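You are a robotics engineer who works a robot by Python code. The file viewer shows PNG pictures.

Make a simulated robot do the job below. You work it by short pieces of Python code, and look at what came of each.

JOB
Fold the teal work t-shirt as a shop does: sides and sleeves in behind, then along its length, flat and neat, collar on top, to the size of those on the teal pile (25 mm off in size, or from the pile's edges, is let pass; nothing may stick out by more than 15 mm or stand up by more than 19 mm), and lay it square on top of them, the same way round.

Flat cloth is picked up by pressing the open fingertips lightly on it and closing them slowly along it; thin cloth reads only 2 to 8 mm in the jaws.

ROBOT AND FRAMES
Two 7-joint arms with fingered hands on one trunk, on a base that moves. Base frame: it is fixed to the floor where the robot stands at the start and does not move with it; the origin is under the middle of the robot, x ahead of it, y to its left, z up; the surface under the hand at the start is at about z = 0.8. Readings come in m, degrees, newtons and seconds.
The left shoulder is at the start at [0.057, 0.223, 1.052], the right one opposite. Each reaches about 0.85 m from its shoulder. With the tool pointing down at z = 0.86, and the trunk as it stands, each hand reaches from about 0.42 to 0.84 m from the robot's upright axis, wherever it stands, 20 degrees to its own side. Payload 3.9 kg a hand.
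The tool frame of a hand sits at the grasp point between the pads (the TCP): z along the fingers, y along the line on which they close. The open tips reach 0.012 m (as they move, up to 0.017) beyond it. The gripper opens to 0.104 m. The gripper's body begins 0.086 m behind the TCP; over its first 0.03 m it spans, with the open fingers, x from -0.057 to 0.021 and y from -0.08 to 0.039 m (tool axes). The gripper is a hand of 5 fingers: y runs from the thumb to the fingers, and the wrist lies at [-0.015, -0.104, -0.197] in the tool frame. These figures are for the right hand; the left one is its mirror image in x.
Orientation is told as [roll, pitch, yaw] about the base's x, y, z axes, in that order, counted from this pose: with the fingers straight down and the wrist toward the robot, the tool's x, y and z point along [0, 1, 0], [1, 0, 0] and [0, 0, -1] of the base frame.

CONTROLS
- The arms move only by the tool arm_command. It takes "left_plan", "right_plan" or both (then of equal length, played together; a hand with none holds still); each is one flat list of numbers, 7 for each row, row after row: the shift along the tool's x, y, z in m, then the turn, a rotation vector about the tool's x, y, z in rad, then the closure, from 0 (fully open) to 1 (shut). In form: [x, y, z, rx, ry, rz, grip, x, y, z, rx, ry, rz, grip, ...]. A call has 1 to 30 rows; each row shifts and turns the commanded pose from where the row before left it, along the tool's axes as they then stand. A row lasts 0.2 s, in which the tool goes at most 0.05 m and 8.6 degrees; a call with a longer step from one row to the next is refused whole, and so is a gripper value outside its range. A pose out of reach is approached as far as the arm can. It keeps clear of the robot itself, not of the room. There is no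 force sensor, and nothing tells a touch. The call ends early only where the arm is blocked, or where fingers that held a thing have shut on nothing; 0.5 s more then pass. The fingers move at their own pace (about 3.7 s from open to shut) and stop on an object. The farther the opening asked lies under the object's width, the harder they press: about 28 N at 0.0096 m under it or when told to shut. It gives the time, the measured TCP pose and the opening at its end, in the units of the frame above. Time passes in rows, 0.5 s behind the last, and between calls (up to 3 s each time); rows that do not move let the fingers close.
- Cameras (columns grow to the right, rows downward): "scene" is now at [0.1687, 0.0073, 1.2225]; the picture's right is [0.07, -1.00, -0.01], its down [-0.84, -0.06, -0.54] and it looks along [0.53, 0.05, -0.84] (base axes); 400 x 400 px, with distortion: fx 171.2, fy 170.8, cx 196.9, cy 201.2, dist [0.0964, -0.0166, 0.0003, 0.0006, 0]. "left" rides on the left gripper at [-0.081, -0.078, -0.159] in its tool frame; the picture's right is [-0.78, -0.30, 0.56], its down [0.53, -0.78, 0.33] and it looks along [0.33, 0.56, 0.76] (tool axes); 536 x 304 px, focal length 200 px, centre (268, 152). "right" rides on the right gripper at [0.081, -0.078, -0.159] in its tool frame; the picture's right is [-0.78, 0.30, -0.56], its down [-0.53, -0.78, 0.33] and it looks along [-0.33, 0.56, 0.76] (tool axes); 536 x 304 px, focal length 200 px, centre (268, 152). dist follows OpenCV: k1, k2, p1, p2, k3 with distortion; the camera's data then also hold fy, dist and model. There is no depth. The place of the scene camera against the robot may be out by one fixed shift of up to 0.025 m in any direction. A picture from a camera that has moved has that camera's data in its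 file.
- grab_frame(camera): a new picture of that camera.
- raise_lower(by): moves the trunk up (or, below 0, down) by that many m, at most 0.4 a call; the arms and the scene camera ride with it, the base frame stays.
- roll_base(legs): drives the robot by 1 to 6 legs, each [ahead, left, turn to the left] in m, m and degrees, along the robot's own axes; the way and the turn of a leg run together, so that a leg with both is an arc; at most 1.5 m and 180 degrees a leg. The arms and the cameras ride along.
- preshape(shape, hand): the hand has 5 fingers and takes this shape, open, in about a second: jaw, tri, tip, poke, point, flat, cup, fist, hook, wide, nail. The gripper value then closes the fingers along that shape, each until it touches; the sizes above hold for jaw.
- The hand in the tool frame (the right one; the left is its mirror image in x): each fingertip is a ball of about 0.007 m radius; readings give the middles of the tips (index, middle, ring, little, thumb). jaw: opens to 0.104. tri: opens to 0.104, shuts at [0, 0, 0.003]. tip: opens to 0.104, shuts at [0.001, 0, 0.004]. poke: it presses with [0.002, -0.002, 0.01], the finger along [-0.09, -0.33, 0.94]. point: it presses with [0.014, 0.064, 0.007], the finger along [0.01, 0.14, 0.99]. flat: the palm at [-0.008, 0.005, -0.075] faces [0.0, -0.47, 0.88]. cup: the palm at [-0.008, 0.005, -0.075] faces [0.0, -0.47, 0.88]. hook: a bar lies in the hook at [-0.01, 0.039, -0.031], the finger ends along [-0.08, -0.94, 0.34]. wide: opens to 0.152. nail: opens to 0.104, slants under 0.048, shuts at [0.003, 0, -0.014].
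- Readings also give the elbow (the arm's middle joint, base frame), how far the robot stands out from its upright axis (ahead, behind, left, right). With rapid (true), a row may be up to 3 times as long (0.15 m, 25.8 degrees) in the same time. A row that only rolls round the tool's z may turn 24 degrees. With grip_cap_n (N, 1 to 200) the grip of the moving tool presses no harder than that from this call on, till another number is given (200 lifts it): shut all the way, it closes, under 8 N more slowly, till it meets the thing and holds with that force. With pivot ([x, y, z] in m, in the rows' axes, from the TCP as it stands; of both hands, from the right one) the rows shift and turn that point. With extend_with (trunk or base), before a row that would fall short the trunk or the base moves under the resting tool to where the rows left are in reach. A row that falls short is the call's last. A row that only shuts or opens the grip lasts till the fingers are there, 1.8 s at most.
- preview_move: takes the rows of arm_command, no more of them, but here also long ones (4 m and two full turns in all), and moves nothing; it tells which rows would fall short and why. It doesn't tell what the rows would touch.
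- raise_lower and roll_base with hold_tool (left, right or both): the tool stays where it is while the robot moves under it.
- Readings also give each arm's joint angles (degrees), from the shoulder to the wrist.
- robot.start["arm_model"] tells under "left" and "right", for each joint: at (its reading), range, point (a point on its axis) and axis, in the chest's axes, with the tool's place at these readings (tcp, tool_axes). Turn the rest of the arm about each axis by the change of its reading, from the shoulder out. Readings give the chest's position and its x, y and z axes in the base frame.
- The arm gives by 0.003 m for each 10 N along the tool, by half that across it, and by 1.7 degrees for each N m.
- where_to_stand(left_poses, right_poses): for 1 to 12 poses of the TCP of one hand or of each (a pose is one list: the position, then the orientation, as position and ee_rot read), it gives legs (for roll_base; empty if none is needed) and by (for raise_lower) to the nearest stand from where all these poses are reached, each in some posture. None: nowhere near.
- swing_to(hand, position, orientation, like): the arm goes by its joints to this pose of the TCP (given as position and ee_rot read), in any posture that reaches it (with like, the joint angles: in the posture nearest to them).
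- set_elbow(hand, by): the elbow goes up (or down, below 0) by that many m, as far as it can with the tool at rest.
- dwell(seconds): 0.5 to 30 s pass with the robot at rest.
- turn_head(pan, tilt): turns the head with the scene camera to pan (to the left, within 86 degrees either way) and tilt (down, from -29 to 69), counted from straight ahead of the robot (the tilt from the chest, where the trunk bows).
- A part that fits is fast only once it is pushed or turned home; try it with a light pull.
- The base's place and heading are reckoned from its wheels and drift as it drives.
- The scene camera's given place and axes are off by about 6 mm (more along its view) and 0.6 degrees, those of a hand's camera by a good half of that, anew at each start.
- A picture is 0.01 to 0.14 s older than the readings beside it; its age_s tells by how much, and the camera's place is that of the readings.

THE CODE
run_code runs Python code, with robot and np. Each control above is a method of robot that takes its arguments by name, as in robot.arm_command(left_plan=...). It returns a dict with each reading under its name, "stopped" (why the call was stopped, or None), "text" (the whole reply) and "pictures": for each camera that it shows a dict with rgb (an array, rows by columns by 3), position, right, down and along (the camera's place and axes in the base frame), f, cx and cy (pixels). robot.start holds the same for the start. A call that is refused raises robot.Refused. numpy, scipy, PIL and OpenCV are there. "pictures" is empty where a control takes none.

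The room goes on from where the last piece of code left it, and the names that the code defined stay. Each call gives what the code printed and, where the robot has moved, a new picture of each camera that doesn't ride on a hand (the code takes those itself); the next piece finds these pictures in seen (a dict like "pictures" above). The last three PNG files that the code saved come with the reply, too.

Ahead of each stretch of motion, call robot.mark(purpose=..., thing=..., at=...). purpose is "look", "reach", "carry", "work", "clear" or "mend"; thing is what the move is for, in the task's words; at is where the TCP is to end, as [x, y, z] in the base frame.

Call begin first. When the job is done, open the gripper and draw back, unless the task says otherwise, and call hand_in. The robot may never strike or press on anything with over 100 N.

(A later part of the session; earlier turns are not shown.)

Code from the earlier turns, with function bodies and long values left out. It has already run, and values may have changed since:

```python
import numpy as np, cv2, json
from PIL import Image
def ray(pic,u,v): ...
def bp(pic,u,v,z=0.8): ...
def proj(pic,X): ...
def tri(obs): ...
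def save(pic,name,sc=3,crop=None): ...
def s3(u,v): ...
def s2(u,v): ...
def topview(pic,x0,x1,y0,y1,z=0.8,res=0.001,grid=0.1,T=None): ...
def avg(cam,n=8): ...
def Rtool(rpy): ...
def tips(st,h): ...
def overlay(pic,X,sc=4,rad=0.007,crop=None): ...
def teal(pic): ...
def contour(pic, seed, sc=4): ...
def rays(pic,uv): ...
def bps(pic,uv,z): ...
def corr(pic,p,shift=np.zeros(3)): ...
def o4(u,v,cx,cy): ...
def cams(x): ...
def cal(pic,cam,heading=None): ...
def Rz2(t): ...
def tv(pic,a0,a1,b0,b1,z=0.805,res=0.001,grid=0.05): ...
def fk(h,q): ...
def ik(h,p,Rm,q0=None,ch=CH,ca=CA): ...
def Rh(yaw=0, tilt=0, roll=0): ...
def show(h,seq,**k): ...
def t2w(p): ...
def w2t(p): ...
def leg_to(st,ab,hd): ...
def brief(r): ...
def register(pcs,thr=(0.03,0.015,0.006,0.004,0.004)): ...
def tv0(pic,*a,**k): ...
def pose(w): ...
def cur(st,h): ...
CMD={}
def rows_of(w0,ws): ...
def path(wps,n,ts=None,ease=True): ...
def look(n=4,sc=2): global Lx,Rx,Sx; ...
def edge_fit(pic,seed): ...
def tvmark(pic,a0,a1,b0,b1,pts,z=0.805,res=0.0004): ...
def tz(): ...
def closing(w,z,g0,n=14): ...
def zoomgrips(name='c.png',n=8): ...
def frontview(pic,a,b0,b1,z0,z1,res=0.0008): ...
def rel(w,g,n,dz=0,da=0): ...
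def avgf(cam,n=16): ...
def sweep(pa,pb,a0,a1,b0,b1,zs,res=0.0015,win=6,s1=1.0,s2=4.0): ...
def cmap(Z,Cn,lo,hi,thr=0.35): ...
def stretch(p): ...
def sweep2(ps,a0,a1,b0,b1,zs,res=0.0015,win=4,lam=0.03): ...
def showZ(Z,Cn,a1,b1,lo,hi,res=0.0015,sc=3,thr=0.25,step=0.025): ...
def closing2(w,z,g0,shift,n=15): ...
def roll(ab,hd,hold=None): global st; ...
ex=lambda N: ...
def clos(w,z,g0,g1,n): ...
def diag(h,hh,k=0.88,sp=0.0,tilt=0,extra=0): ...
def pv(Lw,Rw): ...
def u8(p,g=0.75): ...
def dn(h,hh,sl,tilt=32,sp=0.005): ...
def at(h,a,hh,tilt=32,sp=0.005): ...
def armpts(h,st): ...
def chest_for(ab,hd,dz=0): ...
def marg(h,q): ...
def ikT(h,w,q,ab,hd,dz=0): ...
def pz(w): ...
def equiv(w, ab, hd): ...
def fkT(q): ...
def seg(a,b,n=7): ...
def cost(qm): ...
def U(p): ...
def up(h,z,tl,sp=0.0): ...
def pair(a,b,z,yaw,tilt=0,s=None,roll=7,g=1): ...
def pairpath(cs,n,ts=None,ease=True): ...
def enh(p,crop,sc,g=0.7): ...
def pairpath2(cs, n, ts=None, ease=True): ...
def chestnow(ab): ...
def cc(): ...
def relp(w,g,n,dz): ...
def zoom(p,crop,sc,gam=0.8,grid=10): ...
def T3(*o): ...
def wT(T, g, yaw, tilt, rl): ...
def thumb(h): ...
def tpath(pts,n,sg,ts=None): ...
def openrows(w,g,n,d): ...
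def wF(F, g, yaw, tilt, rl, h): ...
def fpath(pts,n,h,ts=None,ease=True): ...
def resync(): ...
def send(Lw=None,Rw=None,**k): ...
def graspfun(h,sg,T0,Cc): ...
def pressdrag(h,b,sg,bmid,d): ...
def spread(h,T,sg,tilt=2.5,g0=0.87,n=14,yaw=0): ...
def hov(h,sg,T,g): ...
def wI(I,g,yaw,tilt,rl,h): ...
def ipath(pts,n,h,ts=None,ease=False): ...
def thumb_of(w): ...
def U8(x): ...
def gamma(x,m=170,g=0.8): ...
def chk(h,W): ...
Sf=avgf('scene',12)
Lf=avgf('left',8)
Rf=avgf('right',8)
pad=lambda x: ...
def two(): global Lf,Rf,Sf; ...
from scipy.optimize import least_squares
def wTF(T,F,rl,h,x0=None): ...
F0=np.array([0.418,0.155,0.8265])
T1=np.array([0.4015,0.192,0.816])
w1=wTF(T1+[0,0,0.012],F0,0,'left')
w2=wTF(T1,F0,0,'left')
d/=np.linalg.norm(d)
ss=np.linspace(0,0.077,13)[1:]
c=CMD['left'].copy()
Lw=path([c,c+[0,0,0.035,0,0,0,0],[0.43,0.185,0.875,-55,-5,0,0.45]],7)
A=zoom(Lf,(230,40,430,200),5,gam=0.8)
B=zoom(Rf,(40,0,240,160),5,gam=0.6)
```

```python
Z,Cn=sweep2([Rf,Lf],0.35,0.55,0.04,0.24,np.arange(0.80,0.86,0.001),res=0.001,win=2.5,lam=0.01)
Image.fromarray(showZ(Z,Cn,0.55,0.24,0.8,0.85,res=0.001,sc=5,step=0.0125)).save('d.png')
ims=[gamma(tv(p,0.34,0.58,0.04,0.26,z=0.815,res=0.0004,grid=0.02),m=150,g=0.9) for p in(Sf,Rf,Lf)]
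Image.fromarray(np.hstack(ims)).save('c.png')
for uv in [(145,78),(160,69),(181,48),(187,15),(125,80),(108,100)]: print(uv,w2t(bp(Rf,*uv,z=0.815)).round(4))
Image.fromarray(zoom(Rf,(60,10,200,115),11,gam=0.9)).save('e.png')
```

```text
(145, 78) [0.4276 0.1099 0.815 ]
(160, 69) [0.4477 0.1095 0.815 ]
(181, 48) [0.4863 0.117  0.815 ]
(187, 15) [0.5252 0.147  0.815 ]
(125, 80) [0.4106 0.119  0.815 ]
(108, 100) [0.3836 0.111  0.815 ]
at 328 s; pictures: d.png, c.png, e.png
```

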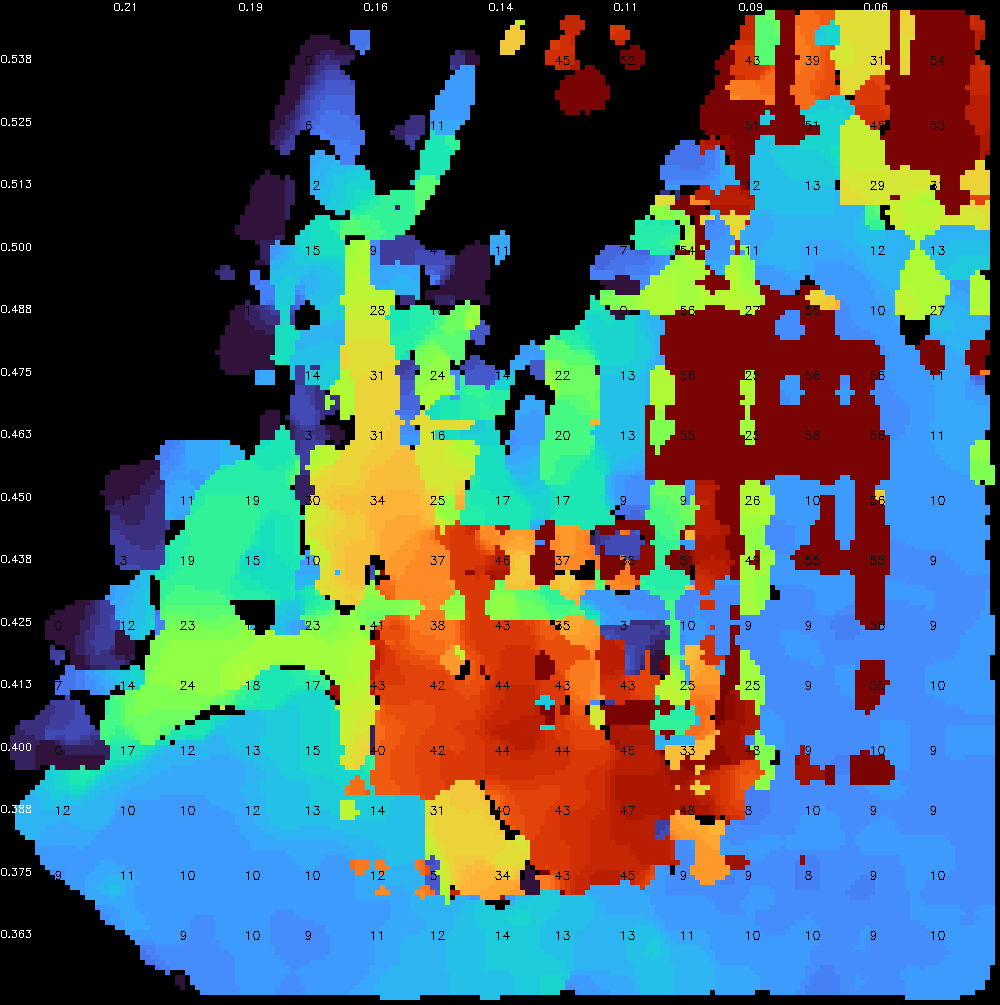

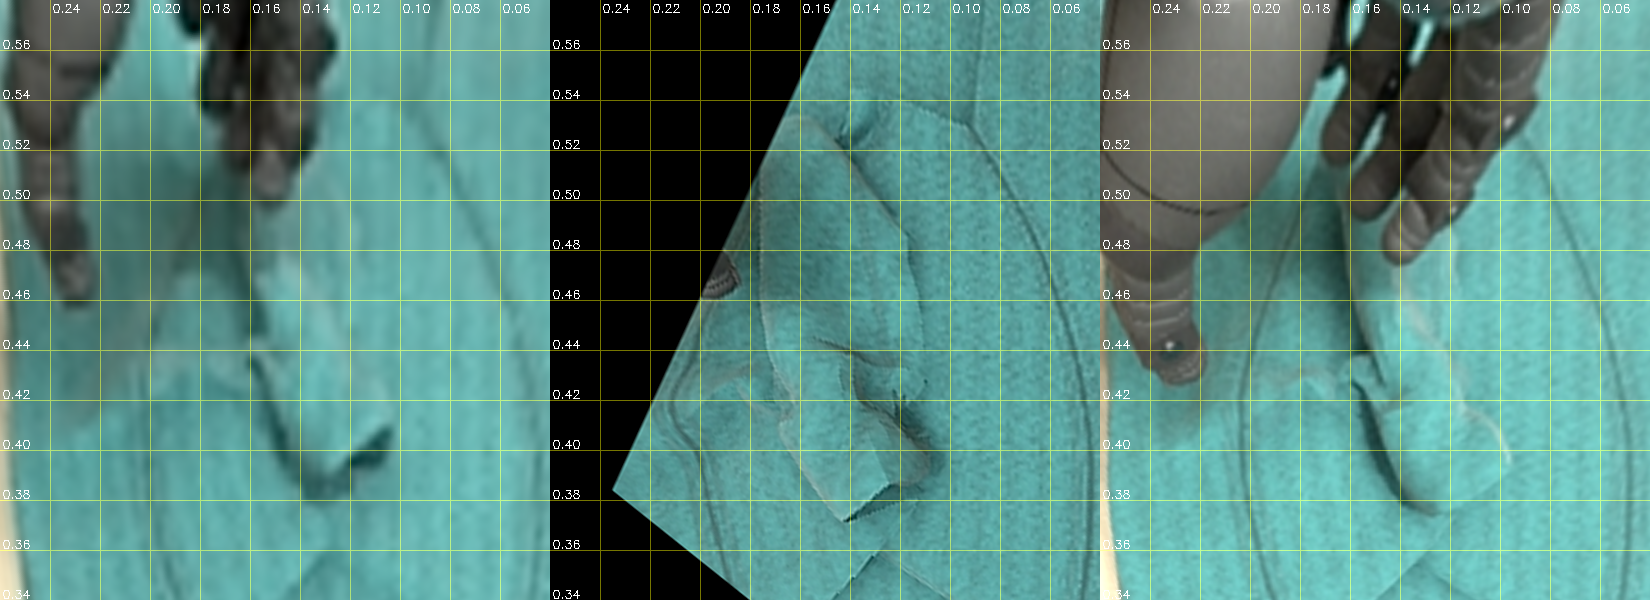

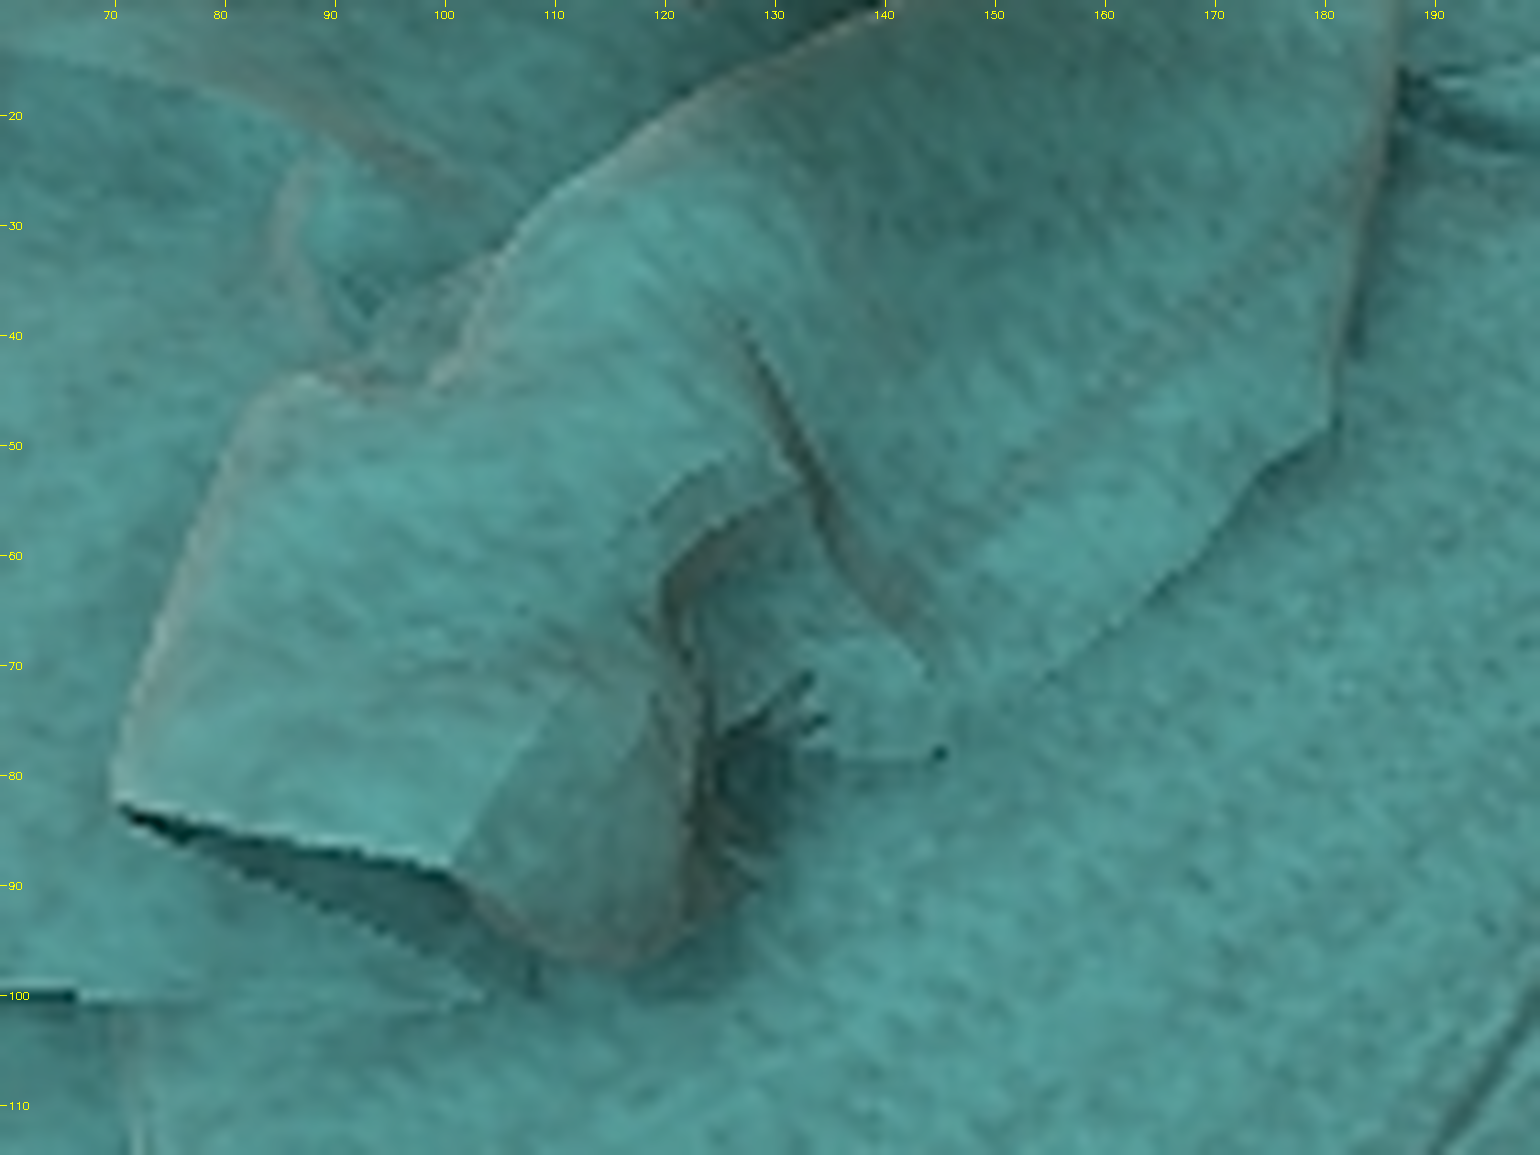

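```python
yw=-84; T=np.array([0.4435,0.139,0.817]); d=np.array([np.cos(np.radians(yw)),np.sin(np.radians(yw))])
def wTz(T,g,yaw,zF,rl=0):
    L=0.119-0.104*g; tl=np.degrees(np.arcsin(np.clip((zF-T[2]+0.0015)/max(L,0.03),-0.5,0.5))); return wT(T,g,yaw,tl,rl)
w0=wTz(T,0.64,yw,0.818)
A=path([CMD['left'],w0+[0,0,0.032,0,0,0,0],w0],9,ts=[0,0.62,1])
B=np.array([wTz(T,g,yw,0.818) for g in np.linspace(0.64,1,10)[1:]]); B=np.vstack([B,B[-1:],B[-1:],B[-1:]])
C=path([B[-1],B[-1]+[0,-0.012,0.018,0,-4,0,0]],4)
Lw=np.vstack([A,B,C]); print(B[[0,4,8]].round(4)); print(chk('left',Lw),pv(Lw,None))
robot.mark(purpose='mend',thing='cuff edge of the left sleeve of the teal t-shirt',at=t2w(B[-1][:3]).tolist())
send(Lw,None); look(); tz(); two()
A=zoom(Lf,(200,80,400,240),5,gam=0.8); B=zoom(Rf,(40,0,240,160),5,gam=0.8)
Image.fromarray(np.hstack([A,B])).save('c.png')
```

```text
[[  0.4461   0.1147   0.8208 -84.       2.9682   0.       0.68  ]
 [  0.4452   0.123    0.8208 -84.       4.5319   0.       0.84  ]
 [  0.4443   0.1313   0.8202 -84.       4.7802   0.       1.    ]]
(np.float64(0.0199), np.float64(7.87)) every row is in reach
t 333.3 stopped None base [-0.0473, 0.1534, -15.8] chest [-0.028, 0.1465, 1.0607]
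  left [0.4447 0.1201 0.8384] [0.0, -0.8, np.float64(-83.7)] gap 0.0 q [85.5, 22.3, -72.3, 82.8, 93.2, -66.6, -29.3]
  right [ 0.4091 -0.0613  0.885 ] [5.0, 14.8, np.float64(15.0)] gap 0.0418 q [88.8, 52.2, -67.6, 108.5, 77.0, -85.5, 41.6]
left [[0.4377, 0.1163, 0.8335], [0.4558, 0.1214, 0.8349], [0.4721, 0.123, 0.8374], [0.4873, 0.123, 0.8514], [0.4457, 0.1181, 0.8354]]
right [[0.432, -0.0484, 0.875], [0.4367, -0.065, 0.8719], [0.443, -0.0811, 0.8754], [0.4522, -0.0956, 0.885], [0.3811, -0.0687, 0.8896]]
at 335 s; pictures: scene, a.png, b.png, c.png
```

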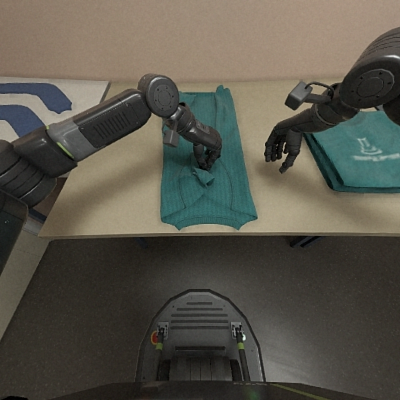

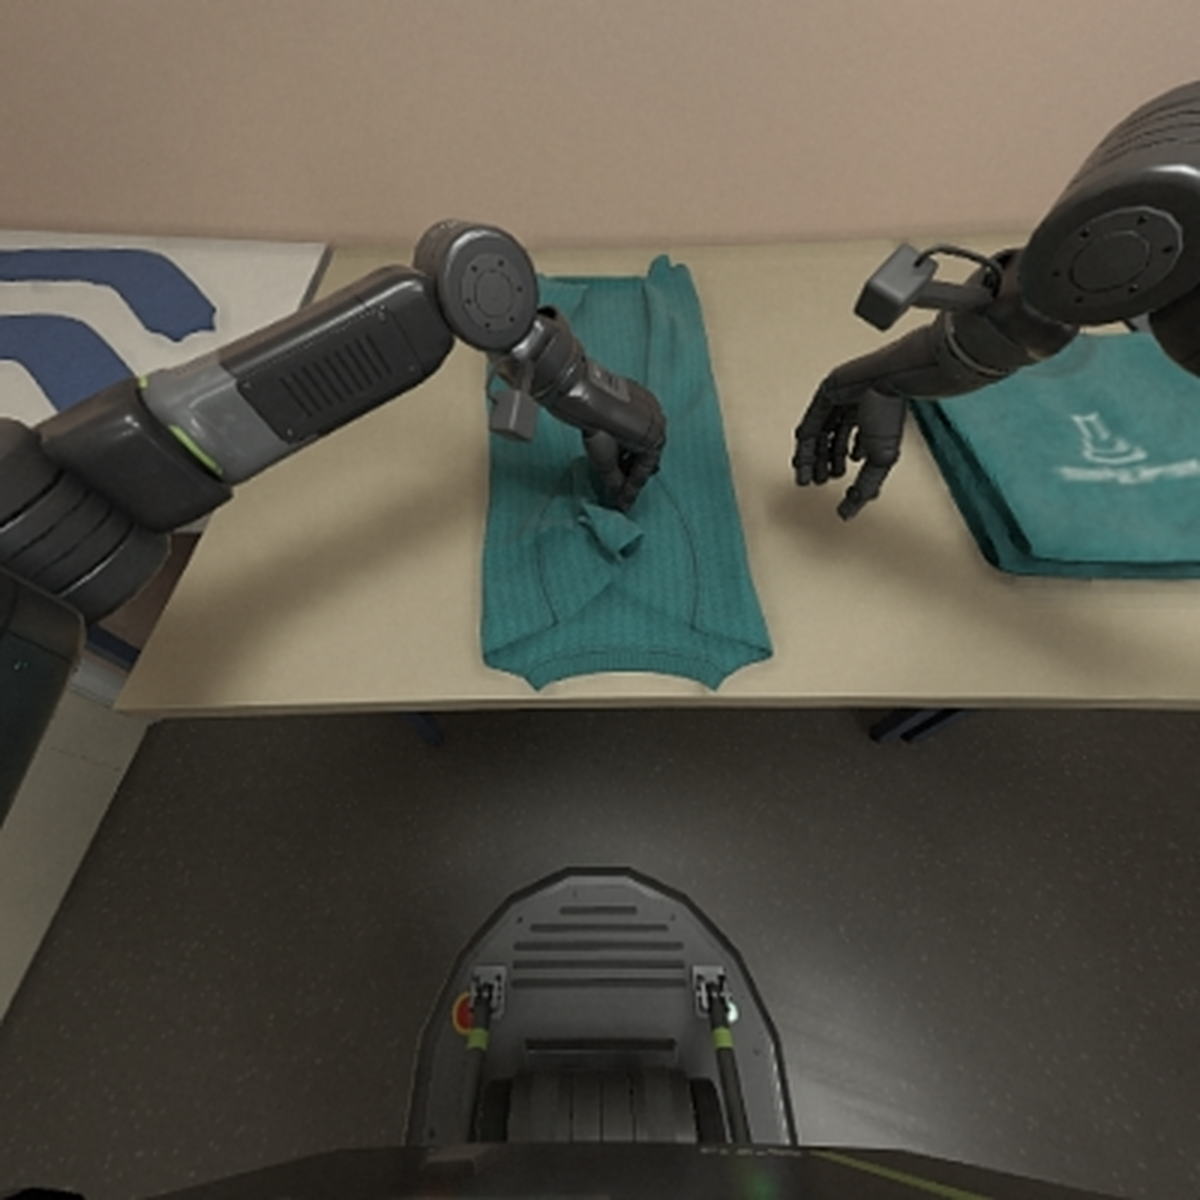

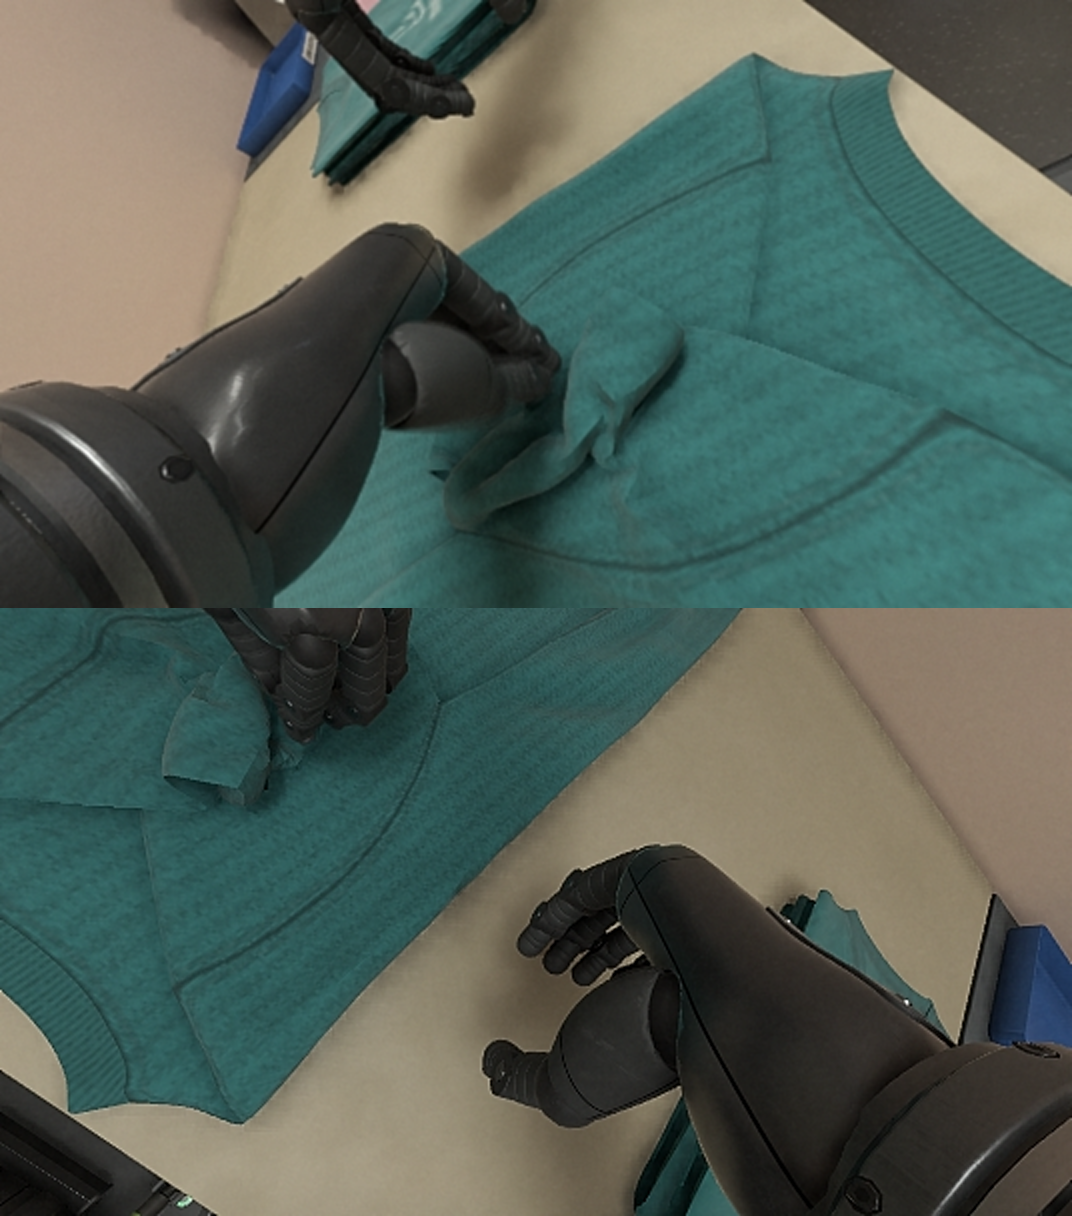

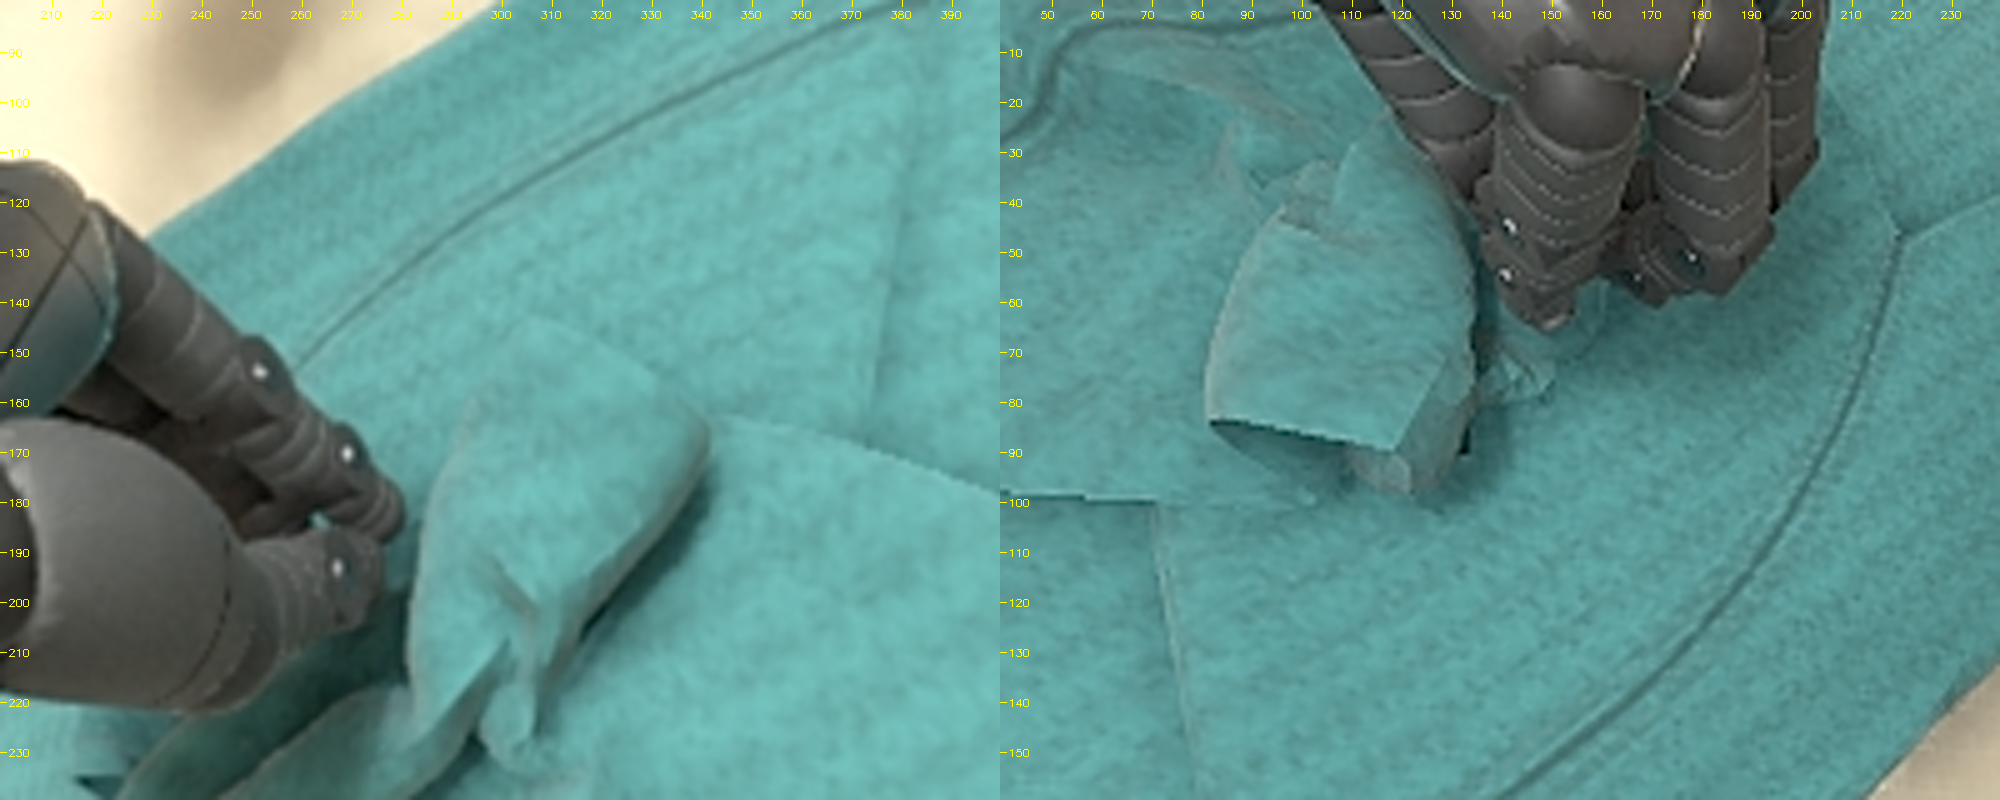

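```python
T1=np.array([0.434,0.187,0.8155]); F0=np.array([0.4385,0.134,0.8152])
w2=wTF(T1,F0,0,'left'); print(w2.round(4))
c=CMD['left'].copy(); w1=w2+[0,0,0.036,0,0,0,0]
wm=c+[0,0.004,0.016,0,0,0,-0.1]
A=np.vstack([path([c,wm,w1],6,ts=[0,0.4,1]),path([w1,w2],5),w2[None]])
d=(F0-T1)[:2]; d/=np.linalg.norm(d)
B=np.array([wTF(T1,np.r_[F0[:2]+d*s,F0[2]],0,'left') for s in np.linspace(0,0.0655,14)[1:]])
Lw=np.vstack([A,B,B[-1:],B[-1:]]); print(B[-1].round(4)); print(chk('left',Lw),pv(Lw,None))
robot.mark(purpose='mend',thing='Z-fold at the end of the left sleeve of the teal t-shirt',at=t2w(B[-1][:3]).tolist())
send(Lw,None); look(); tz(); two()
A=zoom(Lf,(200,80,400,240),5,gam=0.8); B=zoom(Rf,(60,0,260,160),5,gam=0.8)
Image.fromarray(np.hstack([A,B])).save('c.png')
```

```text
[  0.435    0.16     0.8186 -87.8408   1.2942   0.       0.6335]
[ 4.37800e-01  1.27300e-01  8.18600e-01 -8.63538e+01  5.79400e-01
  0.00000e+00  3.30000e-03]
(np.float64(0.0141), np.float64(1.54)) every row is in reach
t 340.1 stopped None base [-0.0473, 0.1534, -15.8] chest [-0.0275, 0.1465, 1.0595]
  left [0.438  0.1287 0.8188] [-0.2, -0.7, np.float64(-86.6)] gap 0.1008 q [84.1, 23.7, -73.4, 83.4, 94.7, -66.0, -33.5]
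  right [ 0.4091 -0.0612  0.885 ] [5.0, 14.8, np.float64(15.0)] gap 0.0418 q [89.0, 52.2, -67.5, 108.6, 77.1, -85.7, 41.7]
left [[0.4364, 0.0716, 0.8165], [0.4527, 0.0707, 0.8148], [0.4698, 0.07, 0.8189], [0.4842, 0.0757, 0.8377], [0.4353, 0.1894, 0.8156]]
right [[0.432, -0.0483, 0.875], [0.4367, -0.0649, 0.8719], [0.443, -0.081, 0.8754], [0.4522, -0.0955, 0.885], [0.3811, -0.0686, 0.8896]]
at 340 s; pictures: scene, a.png, b.png, c.png
```

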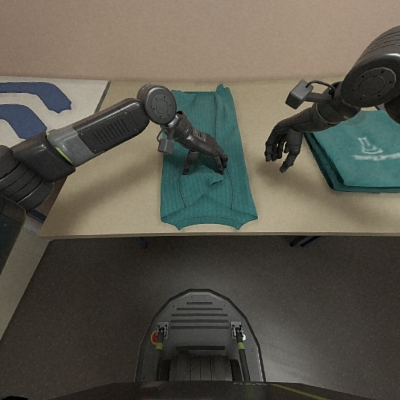

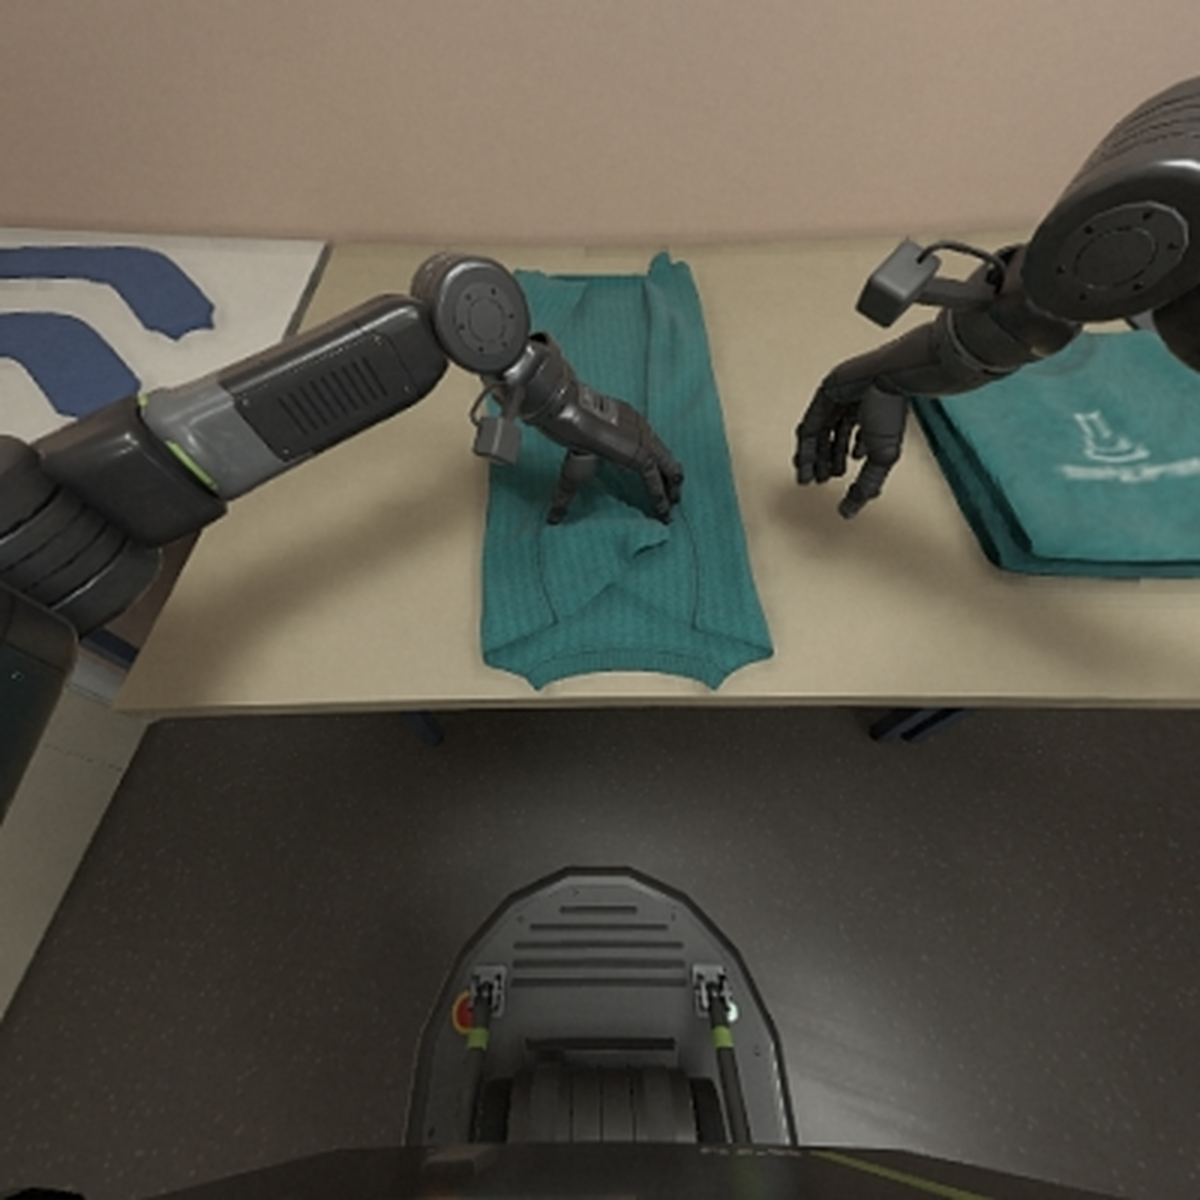

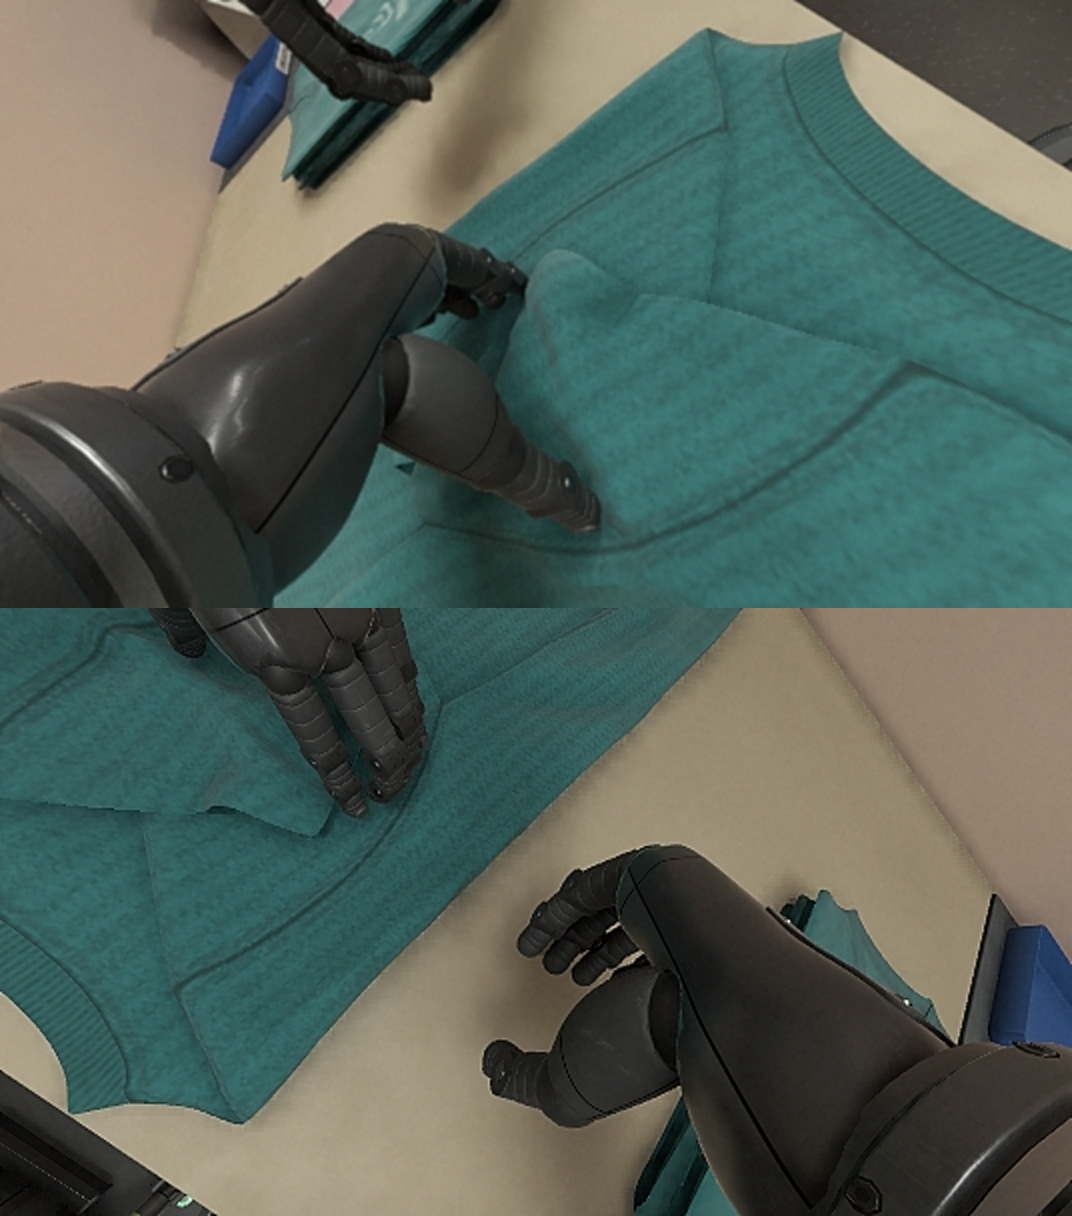

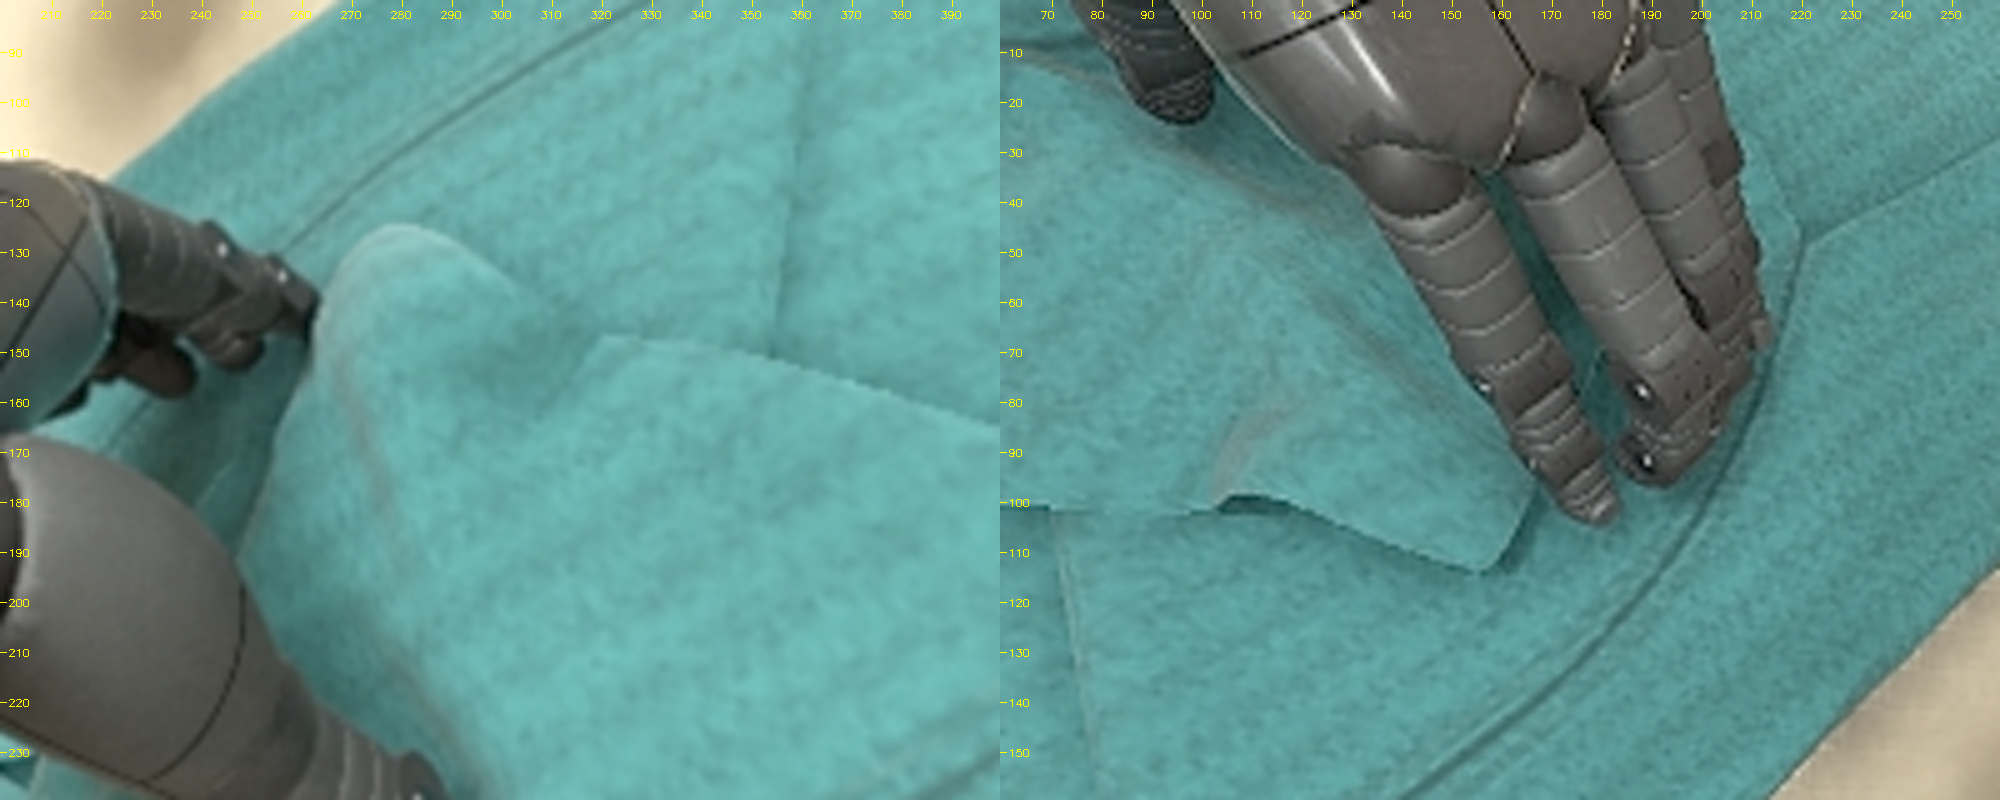

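```python
c=CMD['left'].copy()
Lw=path([c,c+[0,0,0.035,0,0,0,0],[0.45,0.20,0.885,-52,-12,0,0.45]],9)
print(chk('left',Lw),pv(Lw,None))
send(Lw,None); look(); two()
A=zoom(Lf,(230,20,430,180),5,gam=0.8); B=zoom(Rf,(60,0,260,160),5,gam=0.8)
Image.fromarray(np.hstack([A,B])).save('c.png')
Z,Cn=sweep2([Rf,Lf],0.35,0.55,0.02,0.24,np.arange(0.803,0.845,0.001),res=0.001,win=2.5,lam=0.01)
Image.fromarray(showZ(Z,Cn,0.55,0.24,0.8,0.845,res=0.001,sc=5,step=0.0125)).save('d.png')
```

```text
(np.float64(0.0185), np.float64(8.89)) every row is in reach
Traceback (most recent call last):
  File "code146", line 4, in <module>
    send(Lw,None); look(); two()
    ~~~~^^^^^^^^^
  File "code107", line 7, in send
    r=_send0(Lw,Rw,**k)
  File "code11", line 26, in send
    r=robot.arm_command(**a,**k); st=r
Refused: row 7 steps farther than a row can; nothing moved
at 340 s; pictures: scene
```

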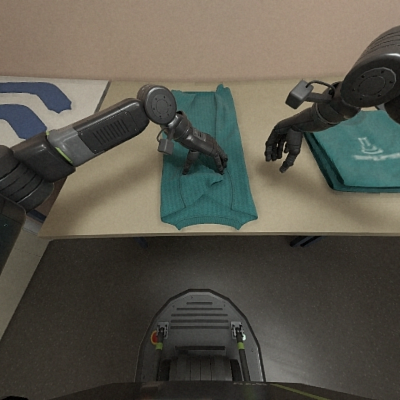

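```python
def pth(h,wps,n,ts=None,ease=True):
    # path from the hand's commanded pose, with as many rows as the limits need
    while True:
        W=path([CMD[h]]+list(wps),n,ts,ease); s,r=chk(h,W)
        if s<0.047 and r<8.3: return W
        n+=1
c=CMD['left'].copy()
Lw=pth('left',[c+[0,0,0.035,0,0,0,0],[0.45,0.20,0.885,-56,-10,0,0.45]],9)
send(Lw,None); look(); two()
A=zoom(Lf,(230,20,430,180),5,gam=0.8); B=zoom(Rf,(60,0,260,160),5,gam=0.8)
Image.fromarray(np.hstack([A,B])).save('c.png')
Z,Cn=sweep2([Rf,Lf],0.35,0.55,0.02,0.24,np.arange(0.803,0.845,0.001),res=0.001,win=2.5,lam=0.01)
Image.fromarray(showZ(Z,Cn,0.55,0.24,0.8,0.845,res=0.001,sc=5,step=0.0125)).save('d.png')
```

```text
t 342.5 stopped None base [-0.0473, 0.1534, -15.8] chest [-0.0278, 0.1469, 1.0603]
  left [0.4503 0.2014 0.8854] [0.0, 9.8, np.float64(-55.6)] gap 0.0586 q [95.4, 30.9, -76.4, 91.6, 85.0, -74.4, 3.8]
  right [ 0.4092 -0.0609  0.885 ] [5.0, 14.8, np.float64(15.0)] gap 0.0418 q [88.8, 52.2, -67.6, 108.5, 77.0, -85.6, 41.6]
at 342 s; pictures: scene, b.png, c.png, d.png
```

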